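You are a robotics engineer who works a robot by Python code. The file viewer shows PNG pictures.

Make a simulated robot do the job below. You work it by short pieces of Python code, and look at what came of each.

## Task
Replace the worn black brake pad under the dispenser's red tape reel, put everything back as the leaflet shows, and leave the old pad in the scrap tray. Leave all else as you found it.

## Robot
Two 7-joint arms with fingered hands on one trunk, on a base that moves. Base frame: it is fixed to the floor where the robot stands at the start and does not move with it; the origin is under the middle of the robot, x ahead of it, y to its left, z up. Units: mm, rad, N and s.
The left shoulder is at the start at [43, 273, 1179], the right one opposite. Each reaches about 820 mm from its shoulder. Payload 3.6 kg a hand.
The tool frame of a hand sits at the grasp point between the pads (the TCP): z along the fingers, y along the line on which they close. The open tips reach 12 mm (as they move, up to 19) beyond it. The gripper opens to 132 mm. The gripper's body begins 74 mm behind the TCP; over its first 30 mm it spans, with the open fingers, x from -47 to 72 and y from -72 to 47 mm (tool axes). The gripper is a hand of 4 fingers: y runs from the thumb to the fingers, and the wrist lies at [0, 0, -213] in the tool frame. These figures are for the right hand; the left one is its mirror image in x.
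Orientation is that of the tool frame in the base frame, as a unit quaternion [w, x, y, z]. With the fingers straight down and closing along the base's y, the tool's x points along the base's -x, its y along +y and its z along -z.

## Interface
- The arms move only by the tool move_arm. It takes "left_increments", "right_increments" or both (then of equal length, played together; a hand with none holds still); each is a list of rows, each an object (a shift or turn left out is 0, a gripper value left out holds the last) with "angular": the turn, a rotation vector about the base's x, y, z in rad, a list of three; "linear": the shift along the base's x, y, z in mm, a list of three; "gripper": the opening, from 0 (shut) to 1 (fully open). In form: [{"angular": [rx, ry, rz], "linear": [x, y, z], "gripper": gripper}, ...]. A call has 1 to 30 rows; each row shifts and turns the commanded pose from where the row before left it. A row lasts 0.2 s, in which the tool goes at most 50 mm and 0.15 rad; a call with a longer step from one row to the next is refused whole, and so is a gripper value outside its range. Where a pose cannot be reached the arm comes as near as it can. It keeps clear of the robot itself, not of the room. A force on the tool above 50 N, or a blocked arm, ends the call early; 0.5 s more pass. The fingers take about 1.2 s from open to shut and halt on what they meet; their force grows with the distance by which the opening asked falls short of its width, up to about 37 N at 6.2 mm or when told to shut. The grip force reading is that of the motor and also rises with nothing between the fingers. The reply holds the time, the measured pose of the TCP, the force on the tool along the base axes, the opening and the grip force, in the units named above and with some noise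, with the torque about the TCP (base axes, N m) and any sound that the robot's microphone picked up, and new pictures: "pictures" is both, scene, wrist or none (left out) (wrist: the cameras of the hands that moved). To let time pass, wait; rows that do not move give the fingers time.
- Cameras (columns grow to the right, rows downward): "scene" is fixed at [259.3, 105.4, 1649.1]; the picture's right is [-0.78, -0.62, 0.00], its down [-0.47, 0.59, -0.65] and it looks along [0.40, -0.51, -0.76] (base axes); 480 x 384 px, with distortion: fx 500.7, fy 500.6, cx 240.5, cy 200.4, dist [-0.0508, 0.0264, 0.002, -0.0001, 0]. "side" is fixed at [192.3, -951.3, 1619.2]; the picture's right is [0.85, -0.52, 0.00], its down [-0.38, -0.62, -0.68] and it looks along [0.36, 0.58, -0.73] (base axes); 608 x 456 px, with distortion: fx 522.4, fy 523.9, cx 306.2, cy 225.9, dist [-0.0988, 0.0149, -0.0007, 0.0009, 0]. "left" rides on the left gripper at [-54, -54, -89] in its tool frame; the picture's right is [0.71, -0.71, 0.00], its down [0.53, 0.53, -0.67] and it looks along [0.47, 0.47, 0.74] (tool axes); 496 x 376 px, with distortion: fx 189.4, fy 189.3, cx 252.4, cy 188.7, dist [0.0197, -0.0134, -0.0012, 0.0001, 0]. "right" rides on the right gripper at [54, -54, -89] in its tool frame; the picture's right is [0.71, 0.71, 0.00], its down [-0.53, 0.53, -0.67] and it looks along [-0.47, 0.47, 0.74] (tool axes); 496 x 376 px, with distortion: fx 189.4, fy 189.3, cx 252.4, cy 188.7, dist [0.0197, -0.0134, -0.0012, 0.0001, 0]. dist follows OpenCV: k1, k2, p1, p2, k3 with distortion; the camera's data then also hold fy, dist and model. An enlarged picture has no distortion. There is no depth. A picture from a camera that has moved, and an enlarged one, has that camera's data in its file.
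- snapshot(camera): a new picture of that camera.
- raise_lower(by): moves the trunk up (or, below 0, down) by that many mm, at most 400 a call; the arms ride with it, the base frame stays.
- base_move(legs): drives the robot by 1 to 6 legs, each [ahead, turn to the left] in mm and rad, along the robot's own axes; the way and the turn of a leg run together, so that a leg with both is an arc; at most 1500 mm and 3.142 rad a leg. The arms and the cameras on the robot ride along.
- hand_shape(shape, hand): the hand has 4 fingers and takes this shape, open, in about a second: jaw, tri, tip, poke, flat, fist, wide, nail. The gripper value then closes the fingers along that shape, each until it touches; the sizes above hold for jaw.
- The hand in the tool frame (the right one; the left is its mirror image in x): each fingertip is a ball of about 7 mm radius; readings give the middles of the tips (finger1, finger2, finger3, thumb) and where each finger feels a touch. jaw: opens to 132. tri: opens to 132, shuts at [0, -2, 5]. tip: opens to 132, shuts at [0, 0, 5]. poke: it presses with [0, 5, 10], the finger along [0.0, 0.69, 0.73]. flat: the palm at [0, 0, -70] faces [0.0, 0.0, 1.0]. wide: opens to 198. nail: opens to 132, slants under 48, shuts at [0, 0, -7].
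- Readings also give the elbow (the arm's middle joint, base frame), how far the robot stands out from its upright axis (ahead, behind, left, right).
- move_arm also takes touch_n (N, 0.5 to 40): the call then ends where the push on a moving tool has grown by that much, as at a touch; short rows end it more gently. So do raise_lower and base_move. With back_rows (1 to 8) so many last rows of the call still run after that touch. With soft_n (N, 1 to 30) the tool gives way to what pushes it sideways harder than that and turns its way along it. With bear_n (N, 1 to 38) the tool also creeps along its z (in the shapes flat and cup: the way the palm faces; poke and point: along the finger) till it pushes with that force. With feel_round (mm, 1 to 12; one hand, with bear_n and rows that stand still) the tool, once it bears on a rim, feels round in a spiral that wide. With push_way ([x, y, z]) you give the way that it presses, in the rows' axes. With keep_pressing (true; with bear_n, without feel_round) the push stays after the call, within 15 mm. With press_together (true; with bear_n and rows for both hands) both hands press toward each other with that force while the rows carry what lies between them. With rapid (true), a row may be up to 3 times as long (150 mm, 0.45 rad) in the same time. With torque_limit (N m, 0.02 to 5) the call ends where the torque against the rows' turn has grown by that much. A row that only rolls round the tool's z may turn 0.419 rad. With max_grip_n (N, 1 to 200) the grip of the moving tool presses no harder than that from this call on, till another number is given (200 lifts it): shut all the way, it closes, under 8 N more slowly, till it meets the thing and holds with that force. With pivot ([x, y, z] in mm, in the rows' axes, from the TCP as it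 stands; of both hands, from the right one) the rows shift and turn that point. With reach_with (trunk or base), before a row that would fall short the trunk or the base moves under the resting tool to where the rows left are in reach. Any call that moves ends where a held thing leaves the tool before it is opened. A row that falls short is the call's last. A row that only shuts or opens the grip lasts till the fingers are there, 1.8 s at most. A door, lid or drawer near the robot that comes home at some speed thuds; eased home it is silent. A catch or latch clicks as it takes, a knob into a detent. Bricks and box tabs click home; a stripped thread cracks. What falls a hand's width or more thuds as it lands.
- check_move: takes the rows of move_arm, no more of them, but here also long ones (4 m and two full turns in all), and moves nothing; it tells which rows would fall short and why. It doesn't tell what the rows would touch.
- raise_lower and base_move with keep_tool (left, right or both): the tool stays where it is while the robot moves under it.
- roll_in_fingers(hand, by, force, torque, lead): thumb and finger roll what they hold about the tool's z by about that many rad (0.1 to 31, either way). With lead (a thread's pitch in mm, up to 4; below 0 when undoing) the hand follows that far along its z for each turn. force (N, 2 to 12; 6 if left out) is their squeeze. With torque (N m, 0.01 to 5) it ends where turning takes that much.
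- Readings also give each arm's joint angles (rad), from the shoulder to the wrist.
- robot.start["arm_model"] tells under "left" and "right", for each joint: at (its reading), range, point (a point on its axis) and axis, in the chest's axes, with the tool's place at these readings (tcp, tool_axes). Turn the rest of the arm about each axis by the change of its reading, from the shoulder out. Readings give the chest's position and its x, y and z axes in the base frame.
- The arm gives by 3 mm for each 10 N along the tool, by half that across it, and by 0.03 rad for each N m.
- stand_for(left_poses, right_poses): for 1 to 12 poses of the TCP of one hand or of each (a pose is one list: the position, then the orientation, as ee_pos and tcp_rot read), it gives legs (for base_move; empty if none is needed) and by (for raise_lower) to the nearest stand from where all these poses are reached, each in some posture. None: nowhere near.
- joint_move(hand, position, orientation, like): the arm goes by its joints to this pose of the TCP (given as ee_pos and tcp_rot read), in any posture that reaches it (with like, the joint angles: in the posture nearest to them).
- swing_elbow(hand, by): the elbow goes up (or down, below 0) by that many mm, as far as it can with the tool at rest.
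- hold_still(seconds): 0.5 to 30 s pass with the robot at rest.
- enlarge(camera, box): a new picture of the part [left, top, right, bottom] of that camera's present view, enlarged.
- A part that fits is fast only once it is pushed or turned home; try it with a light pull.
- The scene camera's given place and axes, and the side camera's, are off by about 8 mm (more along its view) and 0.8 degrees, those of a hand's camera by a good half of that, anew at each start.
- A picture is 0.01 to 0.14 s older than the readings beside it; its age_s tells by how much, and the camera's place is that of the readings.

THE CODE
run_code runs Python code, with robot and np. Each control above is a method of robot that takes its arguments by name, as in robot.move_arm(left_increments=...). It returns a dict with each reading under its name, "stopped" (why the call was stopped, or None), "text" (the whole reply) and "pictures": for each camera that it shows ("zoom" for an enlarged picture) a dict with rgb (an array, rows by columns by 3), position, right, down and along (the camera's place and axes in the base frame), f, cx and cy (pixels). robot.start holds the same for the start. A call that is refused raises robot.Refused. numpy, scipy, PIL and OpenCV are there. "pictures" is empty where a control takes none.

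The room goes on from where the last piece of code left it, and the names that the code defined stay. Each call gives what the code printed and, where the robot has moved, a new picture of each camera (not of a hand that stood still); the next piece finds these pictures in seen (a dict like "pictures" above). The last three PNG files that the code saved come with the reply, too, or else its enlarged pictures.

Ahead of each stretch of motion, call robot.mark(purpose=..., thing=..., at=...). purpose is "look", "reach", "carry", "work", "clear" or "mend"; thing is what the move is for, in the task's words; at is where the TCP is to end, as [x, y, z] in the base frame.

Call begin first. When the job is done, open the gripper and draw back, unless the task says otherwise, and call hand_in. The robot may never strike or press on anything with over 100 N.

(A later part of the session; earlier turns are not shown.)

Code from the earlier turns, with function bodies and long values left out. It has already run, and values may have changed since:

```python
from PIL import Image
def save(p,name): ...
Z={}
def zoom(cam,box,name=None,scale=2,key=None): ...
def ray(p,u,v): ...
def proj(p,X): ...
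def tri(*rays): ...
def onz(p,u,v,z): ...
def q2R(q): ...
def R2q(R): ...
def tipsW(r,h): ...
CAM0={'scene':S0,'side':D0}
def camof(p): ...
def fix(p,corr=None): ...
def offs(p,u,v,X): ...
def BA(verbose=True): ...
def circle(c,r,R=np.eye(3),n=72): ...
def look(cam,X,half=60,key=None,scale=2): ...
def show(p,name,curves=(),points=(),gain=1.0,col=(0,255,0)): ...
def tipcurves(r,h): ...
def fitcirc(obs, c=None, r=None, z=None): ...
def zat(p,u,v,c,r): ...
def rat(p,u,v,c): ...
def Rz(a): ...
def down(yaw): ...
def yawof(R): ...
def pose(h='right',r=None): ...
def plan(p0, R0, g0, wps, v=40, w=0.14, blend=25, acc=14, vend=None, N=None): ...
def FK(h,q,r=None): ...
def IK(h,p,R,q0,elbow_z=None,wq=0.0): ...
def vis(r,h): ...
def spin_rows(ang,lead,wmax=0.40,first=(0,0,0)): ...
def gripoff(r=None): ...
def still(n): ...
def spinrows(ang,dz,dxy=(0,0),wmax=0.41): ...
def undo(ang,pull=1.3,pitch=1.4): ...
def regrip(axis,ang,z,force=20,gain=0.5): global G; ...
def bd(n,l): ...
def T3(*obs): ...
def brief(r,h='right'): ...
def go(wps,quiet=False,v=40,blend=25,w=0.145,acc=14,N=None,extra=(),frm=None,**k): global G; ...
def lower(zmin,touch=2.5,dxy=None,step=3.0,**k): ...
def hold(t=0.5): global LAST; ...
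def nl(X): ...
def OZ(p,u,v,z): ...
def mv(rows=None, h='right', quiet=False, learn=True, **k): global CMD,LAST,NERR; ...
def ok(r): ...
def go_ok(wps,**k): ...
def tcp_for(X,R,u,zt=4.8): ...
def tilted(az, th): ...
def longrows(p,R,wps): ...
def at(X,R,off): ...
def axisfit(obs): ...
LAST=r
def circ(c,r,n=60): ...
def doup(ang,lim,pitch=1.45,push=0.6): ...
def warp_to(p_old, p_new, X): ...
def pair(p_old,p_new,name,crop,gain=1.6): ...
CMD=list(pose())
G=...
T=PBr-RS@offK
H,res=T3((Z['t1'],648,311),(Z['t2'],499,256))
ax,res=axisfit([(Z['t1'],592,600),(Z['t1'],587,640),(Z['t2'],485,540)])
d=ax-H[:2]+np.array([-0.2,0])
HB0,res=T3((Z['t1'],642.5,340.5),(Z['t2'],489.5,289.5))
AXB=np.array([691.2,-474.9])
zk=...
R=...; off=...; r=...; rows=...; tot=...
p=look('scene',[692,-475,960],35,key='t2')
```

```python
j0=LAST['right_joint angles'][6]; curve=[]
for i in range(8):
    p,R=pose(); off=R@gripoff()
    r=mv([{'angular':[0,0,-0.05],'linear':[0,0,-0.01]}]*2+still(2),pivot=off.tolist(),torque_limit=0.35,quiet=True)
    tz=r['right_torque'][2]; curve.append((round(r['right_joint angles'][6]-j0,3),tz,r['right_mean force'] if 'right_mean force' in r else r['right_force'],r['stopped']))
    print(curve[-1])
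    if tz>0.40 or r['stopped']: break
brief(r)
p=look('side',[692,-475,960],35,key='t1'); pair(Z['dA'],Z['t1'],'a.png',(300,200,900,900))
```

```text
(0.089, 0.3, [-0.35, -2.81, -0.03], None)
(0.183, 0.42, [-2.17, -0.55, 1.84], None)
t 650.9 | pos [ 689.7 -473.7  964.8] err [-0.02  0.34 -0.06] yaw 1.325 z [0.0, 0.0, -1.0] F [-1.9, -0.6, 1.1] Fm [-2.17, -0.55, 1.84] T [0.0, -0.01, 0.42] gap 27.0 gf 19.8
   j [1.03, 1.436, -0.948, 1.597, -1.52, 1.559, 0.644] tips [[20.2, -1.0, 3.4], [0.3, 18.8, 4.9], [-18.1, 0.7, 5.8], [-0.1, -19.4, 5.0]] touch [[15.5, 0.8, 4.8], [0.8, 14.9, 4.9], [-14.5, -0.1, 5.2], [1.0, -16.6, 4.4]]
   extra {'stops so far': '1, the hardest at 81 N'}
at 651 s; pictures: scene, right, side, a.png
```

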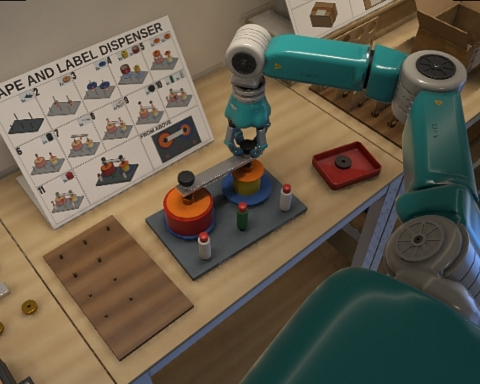

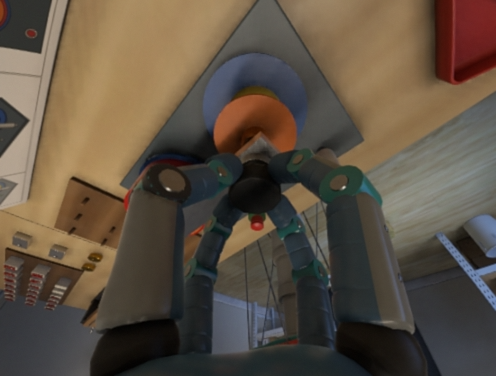

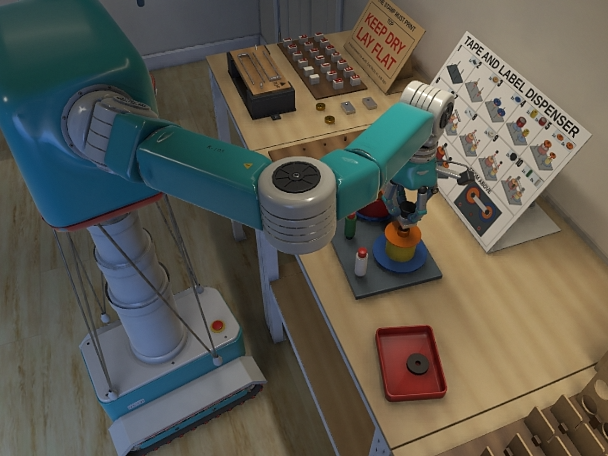

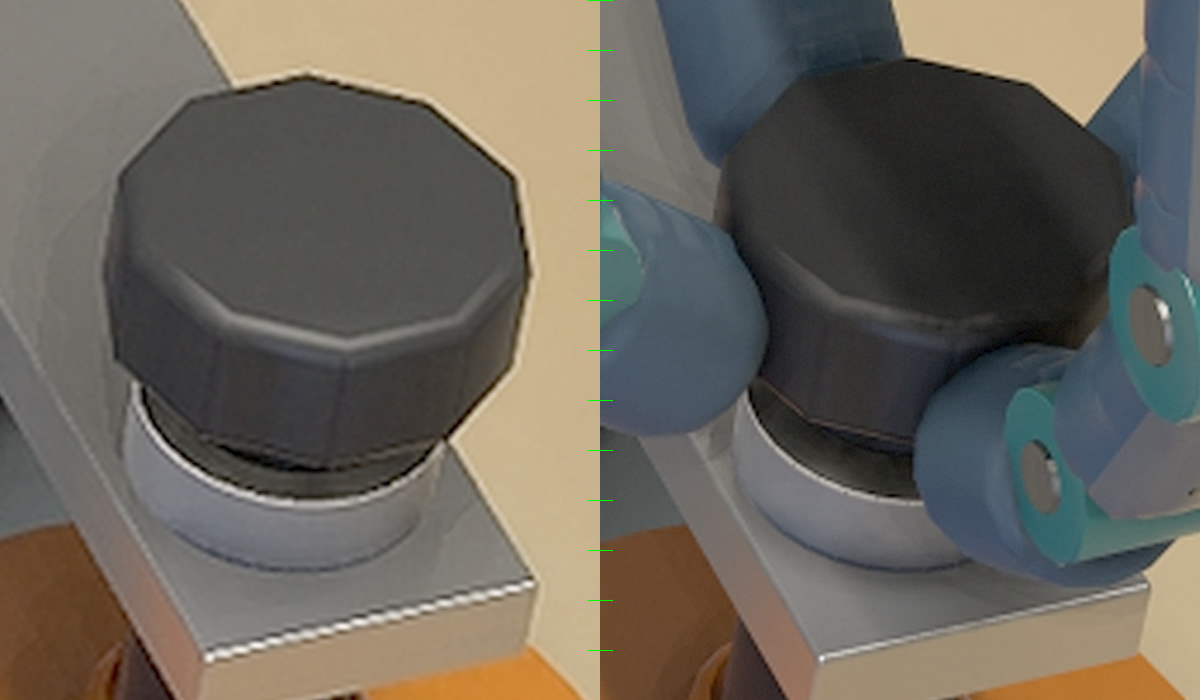

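```python
p,R=pose(); off=R@gripoff()
r=mv([{'angular':[0,0,-0.04],'linear':[0,0,-0.01]}]*2+still(3),pivot=off.tolist(),torque_limit=0.16)
print(r['right_joint angles'][6]-j0, [l for l in r['text'].split('\n') if 'sound' in l or 'heard' in l or 'micro' in l])
p=look('side',[692,-475,960],35,key='t1'); pair(Z['dA'],Z['t1'],'a.png',(300,200,900,900))
```

```text
t 652.8 | pos [ 690.  -473.8  965. ] err [0.19 0.25 0.16] yaw 1.247 z [0.001, -0.002, -1.0] F [0.2, -3.0, 0.3] Fm [0.18, -2.62, 0.0] T [0.0, -0.01, 0.5] gap 27.0 gf 19.8
   j [1.031, 1.436, -0.948, 1.599, -1.52, 1.56, 0.724] tips [[20.2, -1.0, 3.4], [0.3, 18.8, 4.9], [-18.1, 0.7, 5.8], [0.5, -19.2, 5.3]] touch [[16.7, -0.4, 5.6], [-0.1, 14.7, 5.1], [-15.1, -0.7, 5.1], [0.3, -16.8, 4.4]]
   extra {'stops so far': '1, the hardest at 81 N'}
0.26299999999999996 []
at 653 s; pictures: scene, right, side, a.png
```

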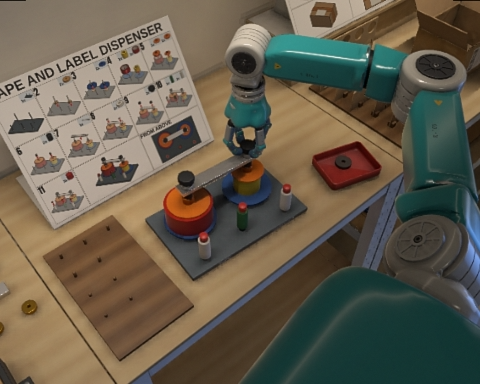

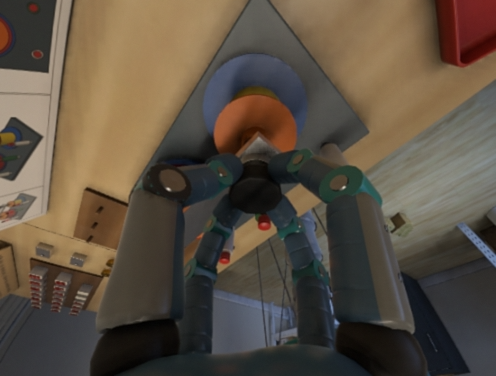

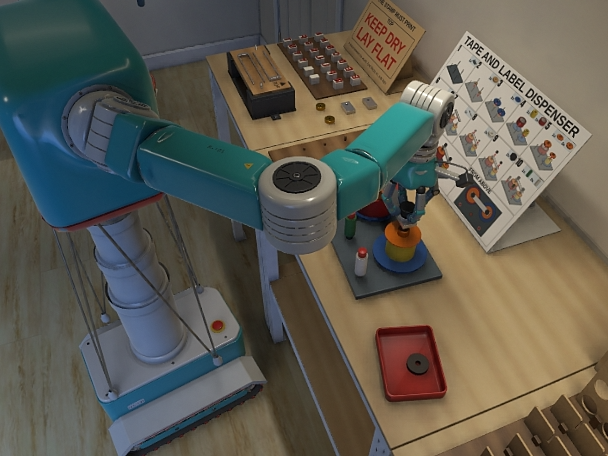

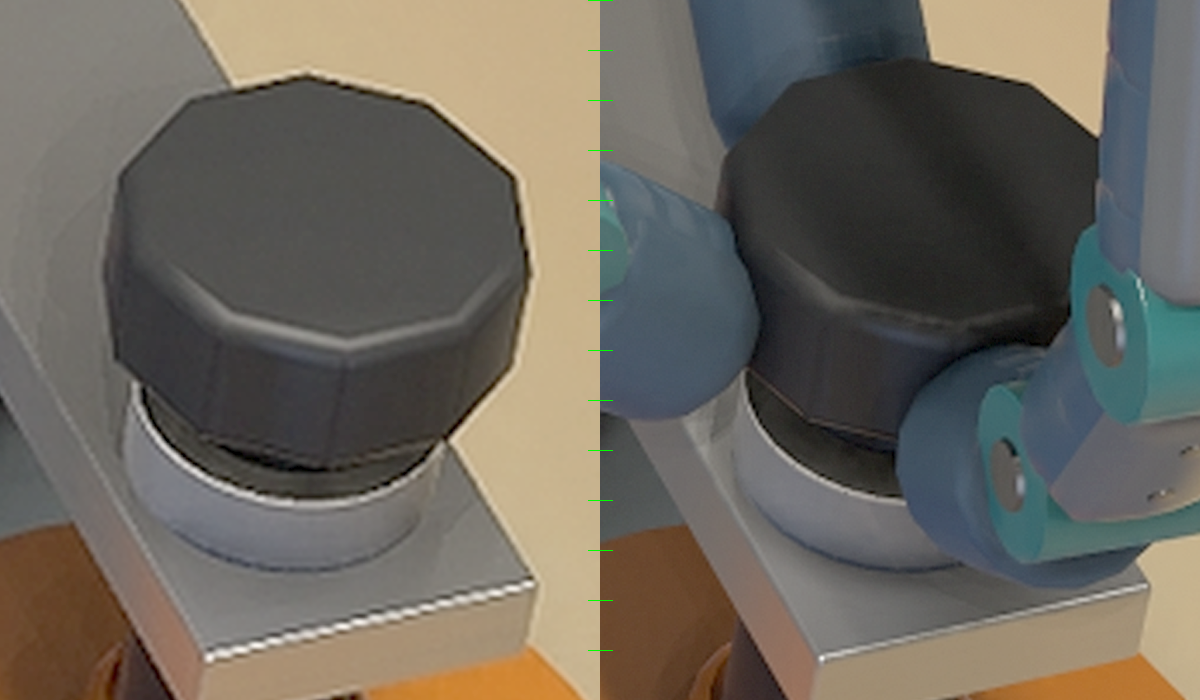

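```python
import inspect
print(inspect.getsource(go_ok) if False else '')
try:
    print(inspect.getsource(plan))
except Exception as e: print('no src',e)
print(pose()); print(G, CMD)
p0,R0=pose()
G_try=44/132
wps=[(np.array([p0[0],p0[1],1020.]),None,None),(np.array([540.,-400.,1100.]),None,1.0)]
rows=plan(p0,R0,G_try,wps)
print(len(rows)); 
for r in rows: print({k:(np.round(v,2).tolist() if k!='gripper' else round(v,2)) for k,v in r.items()})
print(robot.check_move(right_increments=rows[:30])['text'])
```

```text
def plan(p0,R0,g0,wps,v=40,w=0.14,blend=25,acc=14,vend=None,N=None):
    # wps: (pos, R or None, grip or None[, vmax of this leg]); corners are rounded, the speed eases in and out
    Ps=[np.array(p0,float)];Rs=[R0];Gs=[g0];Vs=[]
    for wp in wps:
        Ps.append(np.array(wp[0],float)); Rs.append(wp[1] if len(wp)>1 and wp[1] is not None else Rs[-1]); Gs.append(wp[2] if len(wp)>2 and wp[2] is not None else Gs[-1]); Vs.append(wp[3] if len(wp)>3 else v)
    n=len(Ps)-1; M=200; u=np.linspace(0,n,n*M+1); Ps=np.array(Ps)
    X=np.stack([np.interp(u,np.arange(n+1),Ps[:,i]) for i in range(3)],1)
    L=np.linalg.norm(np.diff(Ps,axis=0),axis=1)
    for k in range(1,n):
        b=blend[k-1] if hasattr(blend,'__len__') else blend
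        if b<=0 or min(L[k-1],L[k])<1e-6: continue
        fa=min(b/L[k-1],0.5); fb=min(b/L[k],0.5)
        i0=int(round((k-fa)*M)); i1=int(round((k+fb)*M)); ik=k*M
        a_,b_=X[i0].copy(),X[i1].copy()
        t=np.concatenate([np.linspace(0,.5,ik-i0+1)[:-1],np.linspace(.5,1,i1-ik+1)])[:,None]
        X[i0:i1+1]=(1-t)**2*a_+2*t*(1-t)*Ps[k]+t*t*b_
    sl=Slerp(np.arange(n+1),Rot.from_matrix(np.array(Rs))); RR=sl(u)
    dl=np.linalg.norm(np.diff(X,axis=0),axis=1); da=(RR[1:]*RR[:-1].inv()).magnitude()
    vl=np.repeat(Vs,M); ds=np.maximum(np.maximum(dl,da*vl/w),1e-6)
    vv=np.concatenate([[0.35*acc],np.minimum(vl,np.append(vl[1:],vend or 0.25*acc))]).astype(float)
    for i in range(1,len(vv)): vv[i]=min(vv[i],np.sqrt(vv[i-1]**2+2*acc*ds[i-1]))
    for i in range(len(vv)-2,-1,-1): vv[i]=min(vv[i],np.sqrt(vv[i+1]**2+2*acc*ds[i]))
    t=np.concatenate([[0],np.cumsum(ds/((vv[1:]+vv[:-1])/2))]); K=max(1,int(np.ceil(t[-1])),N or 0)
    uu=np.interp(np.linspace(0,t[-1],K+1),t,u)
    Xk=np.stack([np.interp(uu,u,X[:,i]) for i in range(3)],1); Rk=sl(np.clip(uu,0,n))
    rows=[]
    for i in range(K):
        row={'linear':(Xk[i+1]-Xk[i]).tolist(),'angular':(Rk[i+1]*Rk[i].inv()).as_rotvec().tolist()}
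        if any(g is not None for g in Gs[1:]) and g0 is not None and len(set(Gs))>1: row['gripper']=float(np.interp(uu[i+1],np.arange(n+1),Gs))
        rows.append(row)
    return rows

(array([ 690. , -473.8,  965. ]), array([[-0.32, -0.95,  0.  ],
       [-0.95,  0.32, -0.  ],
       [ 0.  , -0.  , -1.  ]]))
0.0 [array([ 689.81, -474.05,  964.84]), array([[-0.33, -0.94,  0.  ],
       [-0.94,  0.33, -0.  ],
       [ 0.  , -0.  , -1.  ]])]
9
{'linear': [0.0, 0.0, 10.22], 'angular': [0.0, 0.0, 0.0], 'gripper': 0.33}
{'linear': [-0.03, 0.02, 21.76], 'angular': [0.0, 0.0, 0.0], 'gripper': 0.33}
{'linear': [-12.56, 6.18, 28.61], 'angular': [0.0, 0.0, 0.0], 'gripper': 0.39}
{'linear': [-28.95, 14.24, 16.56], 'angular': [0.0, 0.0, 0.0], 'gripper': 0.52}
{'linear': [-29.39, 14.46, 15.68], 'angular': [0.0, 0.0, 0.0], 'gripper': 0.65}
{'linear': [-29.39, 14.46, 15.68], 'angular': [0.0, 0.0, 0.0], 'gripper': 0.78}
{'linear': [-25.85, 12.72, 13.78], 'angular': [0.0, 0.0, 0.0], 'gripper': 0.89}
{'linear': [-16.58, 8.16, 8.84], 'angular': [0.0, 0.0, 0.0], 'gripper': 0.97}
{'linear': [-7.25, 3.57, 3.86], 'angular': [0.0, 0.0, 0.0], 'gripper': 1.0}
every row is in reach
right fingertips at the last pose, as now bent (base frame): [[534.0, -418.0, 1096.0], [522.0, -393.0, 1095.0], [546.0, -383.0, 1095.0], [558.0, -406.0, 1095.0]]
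at 653 s; pictures: scene, side
```

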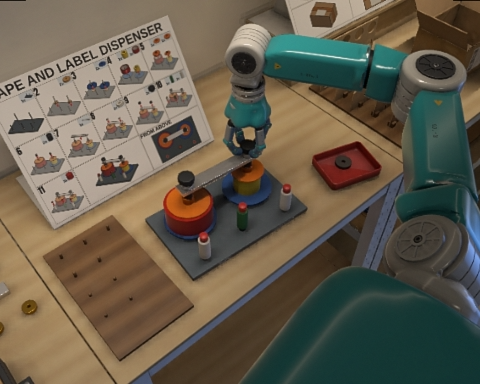

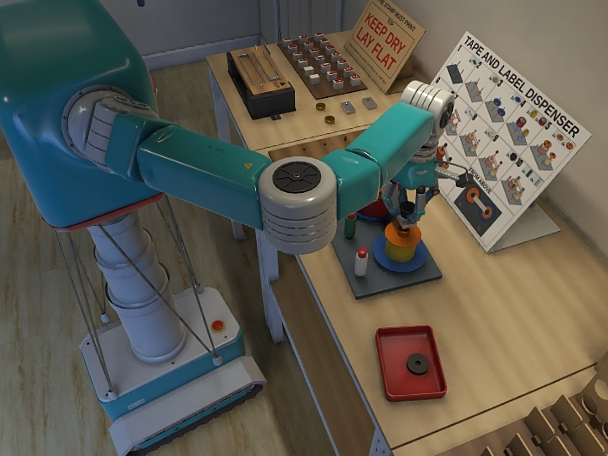

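```python
robot.mark(purpose='clear',thing='black knob on post B',at=[540,-400,1100])
r=mv([{'gripper':44/132}]); G=44/132; CMD=list(pose()); NERR=1
p0,R0=pose()
print(p0)
go_ok([(np.array([p0[0],p0[1],1025.]),None,None),(np.array([540.,-400.,1100.]),None,1.0)],v=40,blend=20)
print(pose())
print(LAST['text'] if isinstance(LAST,dict) else LAST)
```

```text
t 654.1 | pos [ 691.1 -472.1  964.5] err [ 1.29  1.95 -0.34] yaw 1.235 z [-0.002, -0.001, -1.0] F [0.8, -0.4, -0.1] Fm [0.38, -0.87, 0.16] T [0.01, 0.04, 0.01] gap 44.2 gf 0.1
   j [1.031, 1.436, -0.948, 1.599, -1.52, 1.56, 0.738] tips [[29.2, -0.1, 5.3], [-0.4, 28.8, 5.9], [-27.3, 0.7, 5.1], [-0.7, -29.4, 4.8]] touch None
   extra {'stops so far': '1, the hardest at 81 N'}
[ 691.1 -472.1  964.5]
t 656.4 | pos [ 537.8 -400.3 1099.5] err [-1.1  -0.15 -0.25] yaw 1.233 z [0.001, -0.002, -1.0] F [0.2, 0.0, 0.6] Fm None T [-0.02, 0.01, -0.01] gap 123.1 gf 0.1
   j [1.168, 1.845, -0.728, 2.185, -1.101, 1.714, 1.082] tips [[73.0, -0.5, 5.3], [-0.2, 72.7, 5.6], [-71.6, -0.4, 6.3], [-0.8, -70.4, 6.1]] touch None
   extra {'stops so far': '1, the hardest at 81 N'}
(array([ 537.8, -400.3, 1099.5]), array([[-0.33, -0.94,  0.  ],
       [-0.94,  0.33, -0.  ],
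       [ 0.  , -0.  , -1.  ]]))
clock: 656.4
left_ee_pos: [516.5, 330.7, 1128.7]
left_tcp_rot: [-0.001, -0.433, 0.901, -0.001]
left_force: [-0.4, 0.1, -0.6]
left_torque: [0.02, 0.0, -0.01]
left_finger_gap: 132.0
left_grip_force: 0.1
left_shape: jaw
left_fingertips: [[-73.2, -0.5, 5.1], [-0.1, 72.6, 4.8], [73.3, -0.2, 5.0], [-0.3, -73.7, 5.2]]
left_joint angles: [2.142, 1.728, -1.588, 2.293, -0.977, 1.651, 0.3]
left_elbow: [337.6, 553.7, 1302.2]
right_ee_pos: [537.8, -400.3, 1099.5]
right_tcp_rot: [0.0, -0.578, 0.816, -0.001]
right_force: [0.2, 0.0, 0.6]
right_torque: [-0.02, 0.01, -0.01]
right_finger_gap: 123.1
right_grip_force: 0.1
right_shape: jaw
right_fingertips: [[73.0, -0.5, 5.3], [-0.2, 72.7, 5.6], [-71.6, -0.4, 6.3], [-0.8, -70.4, 6.1]]
right_joint angles: [1.168, 1.845, -0.728, 2.185, -1.101, 1.714, 1.082]
right_elbow: [311.9, -575.7, 1259.0]
right joints allow a turn about the tool's z of: [1.92, -4.014]
trunk travel left (down, up): [-425.0, 251.0]
robot x, y, heading: [229.3, -3.7, 0.004]
stands out: [395.0, 260.0, 626.0, 649.0]
chest position: [236.0, 0.4, 1147.8]
chest axes: [[0.9996, 0.0036, -0.0293], [-0.0036, 1.0, 0.0], [0.0293, 0.0001, 0.9996]]
stops so far: 1, the hardest at 81 N
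at 656 s; pictures: scene, right, side
```

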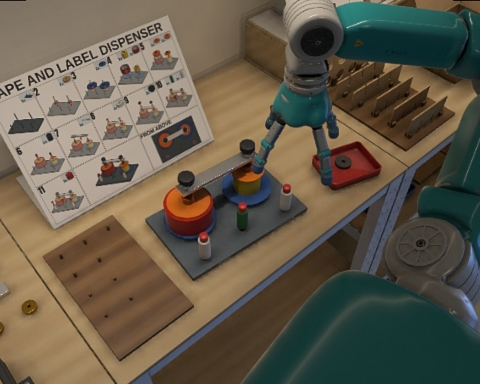

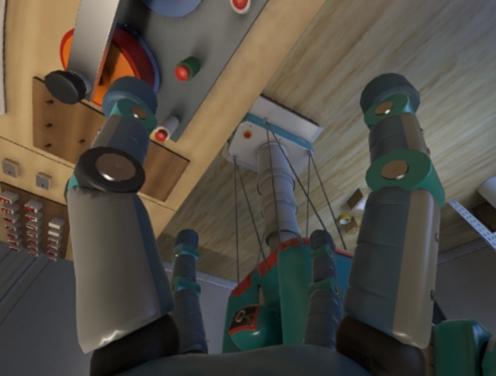

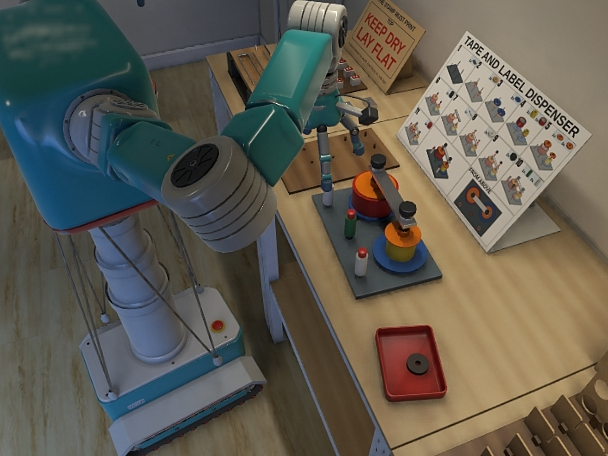

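```python
print(list(Z.keys()))
look('side',[710,-405,900],120,key='finS')
look('scene',[690,-405,900],150,key='finC')
look('side',[561,-674,840],90,key='finT')
```

```text
['sA', 'sB', 'sP', 'dA', 'dB', 'dP', 'dT', 'dL0', 'sR0', 't1', 't2', 'sR1', 'dR1', 'sL1', 'w1', 'sR2', 'dR2', 'k1', 'k1d', 'k2', 'k2d', 'k3', 'k3d', 'n1', 'n1d', 'n2', 'n2d', 'wA', 'wB', 'bar0', 'sT', 'bar1', 'bar1d', 'barP', 'spP', 'r1', 'r1d', 'wt1', 'wt2', 'wt3', 'd1d', 'd1', 'd2d', 'p0d', 'p0', 'wt4', 'discP', 'pl1', 'pl2', 'oldpad_hand', 'tray2', 'brd2', 'tray3', 'np1', 'np2', 'newpad_hand', 'np3', 'np4', 't3', 'd2', 'd1b', 'r2', 'r1b', 'r2b', 'r2c', 's2', 'b2', 'b1', 'w2', 'k2s', 't1b', 'gapA', 'kb1', 'kb2']
at 656 s; pictures: 664_zoom.png, 665_zoom.png, 666_zoom.png
```

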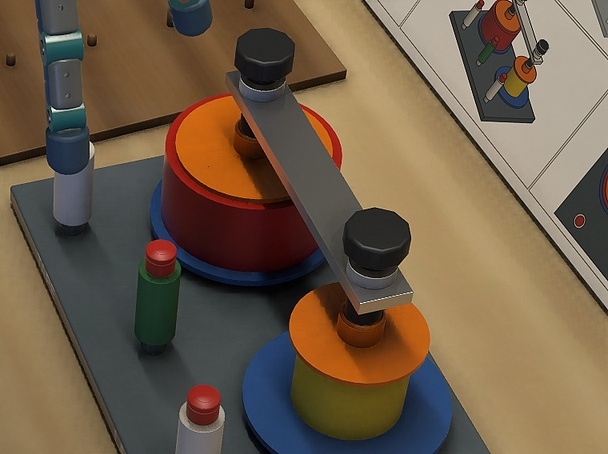

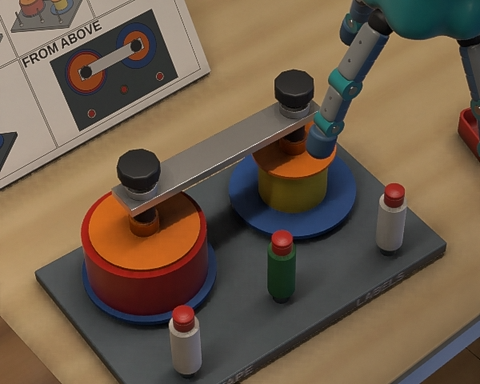

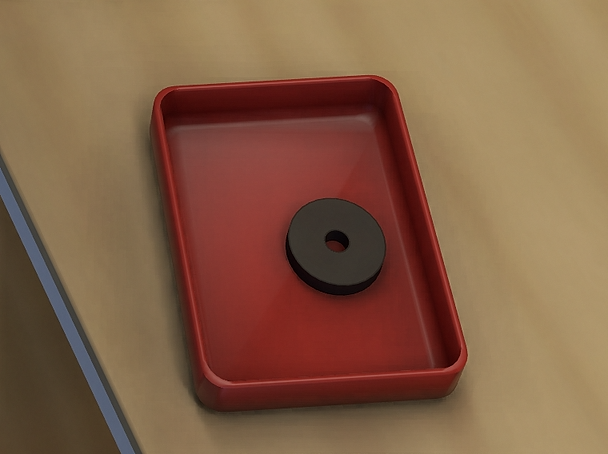

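```python
for k in ['dA','dB','finS','sA','sB','finC']:
    print(k, Z[k]['rgb'].shape, Z[k].get('scale'))
pair(Z['dA'],Z['finS'],'cmp1.png',(250,0,900,650))
pair(Z['sA'],Z['finC'],'cmp2.png',(100,220,620,740))
```

```text
dA (454, 608, 3) 2
dB (454, 608, 3) 2
finS (454, 608, 3) 2
sA (384, 480, 3) 2
sB (384, 480, 3) 2
finC (384, 480, 3) 2
at 656 s; pictures: cmp1.png, cmp2.png
```

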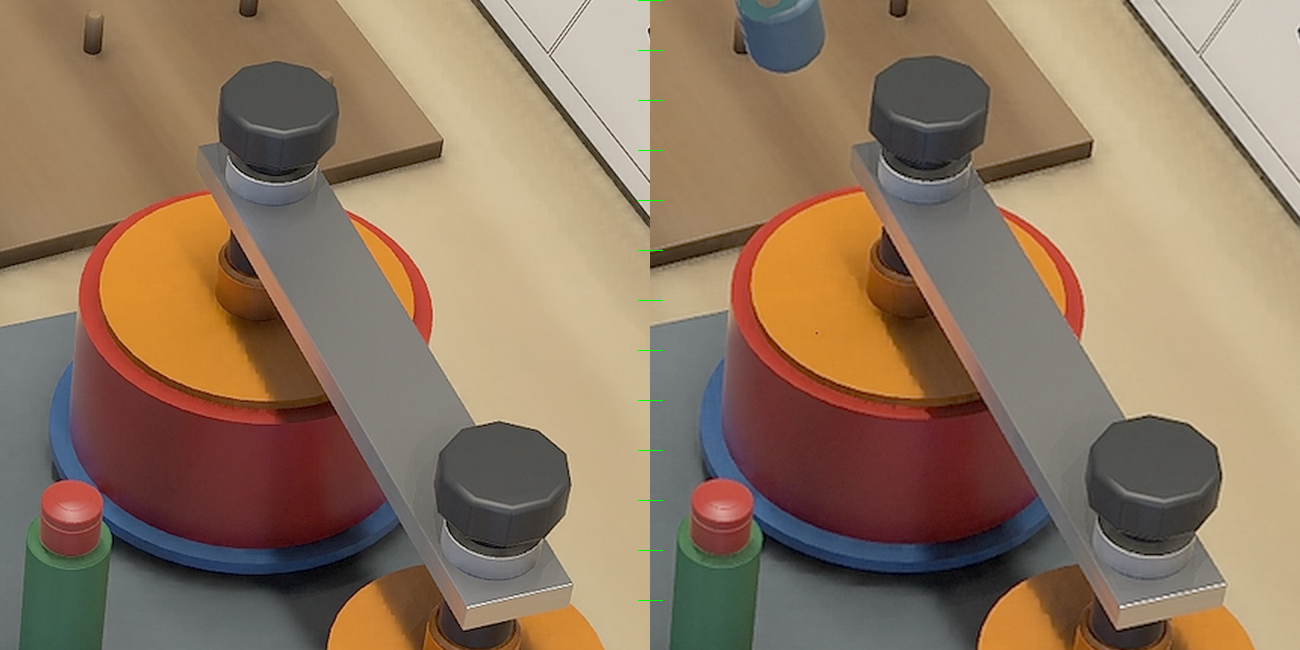

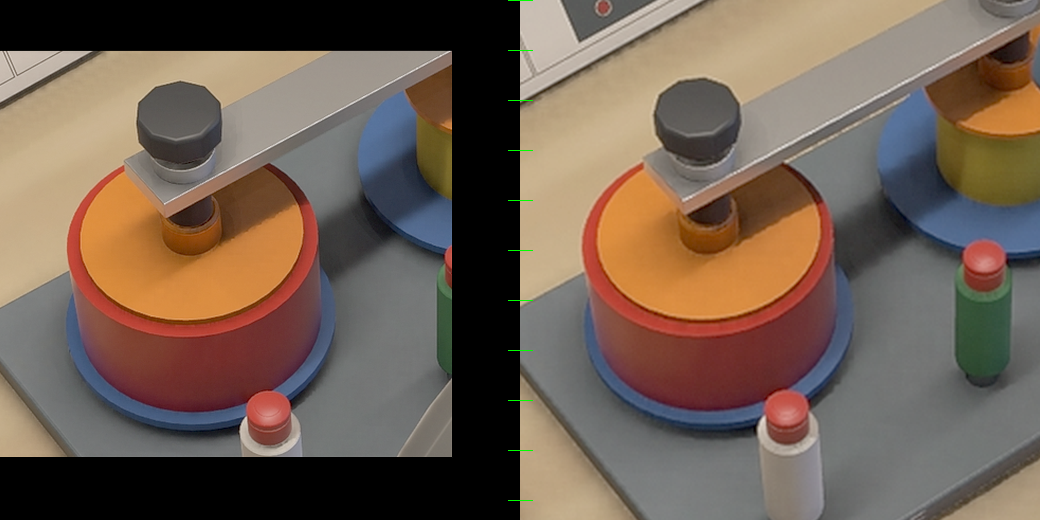

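```python
print([ (k, Z[k]['rgb'].shape) for k in ['sP','dP','dT','barP','sL1']])
a=robot.snapshot(camera='side')['pictures']['side']['rgb']; b=robot.snapshot(camera='scene')['pictures']['scene']['rgb']
a0=CAM0['side']['rgb']; b0=CAM0['scene']['rgb']
s0=robot.start['pictures']
print(np.round(s0['scene']['position']), np.round(CAM0['scene']['position']))
Image.fromarray(np.concatenate([a0,a],1).astype(np.uint8)).save('all_side.png')
Image.fromarray(np.concatenate([b0,b],1).astype(np.uint8)).resize((1440,576),Image.LANCZOS).save('all_scene.png')
```

```text
[('sP', (384, 480, 3)), ('dP', (454, 608, 3)), ('dT', (454, 608, 3)), ('barP', (384, 480, 3)), ('sL1', (384, 480, 3))]
[ 259.  105. 1649.] [ 259.  105. 1649.]
at 656 s; pictures: all_side.png, all_scene.png
```

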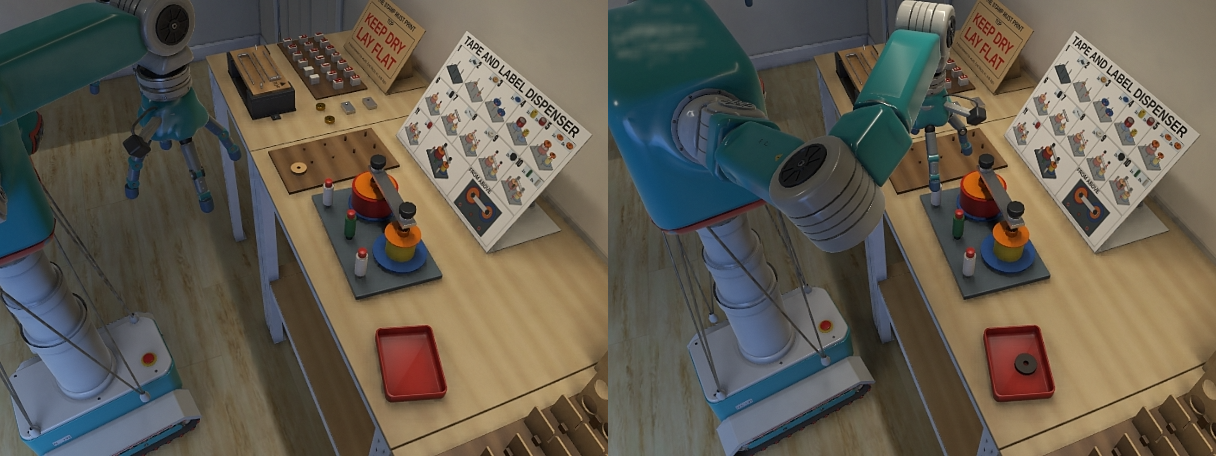

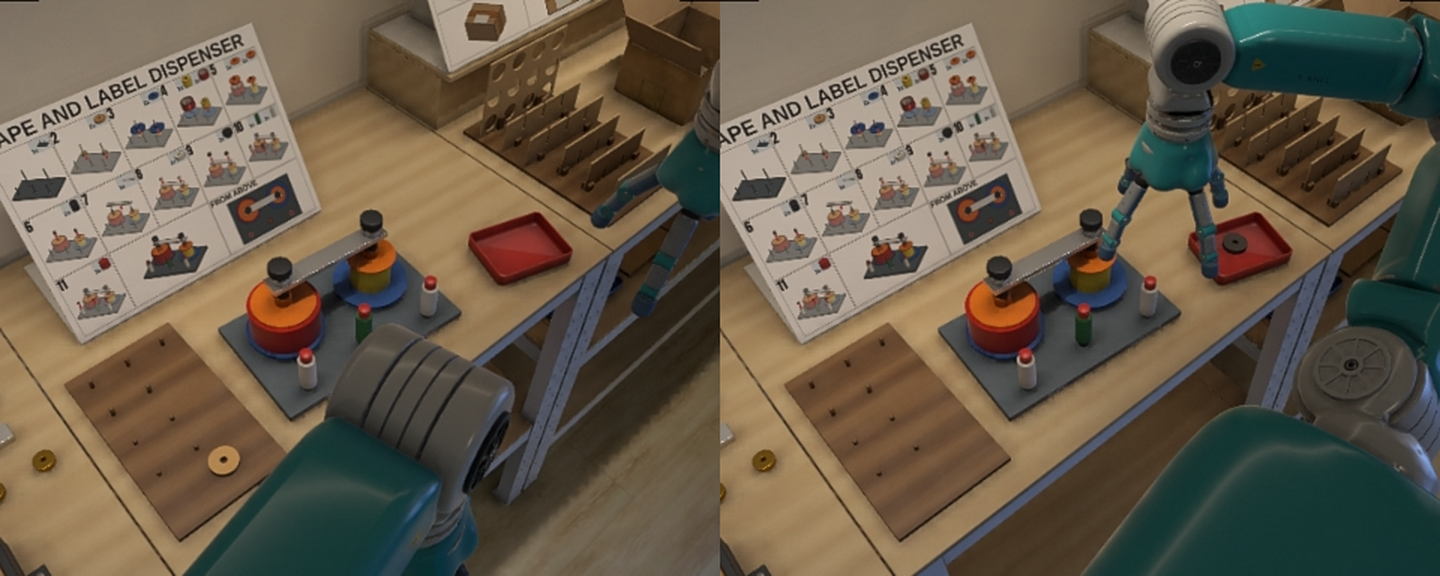

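Request:
hand_in()

```text
Handed in.
```

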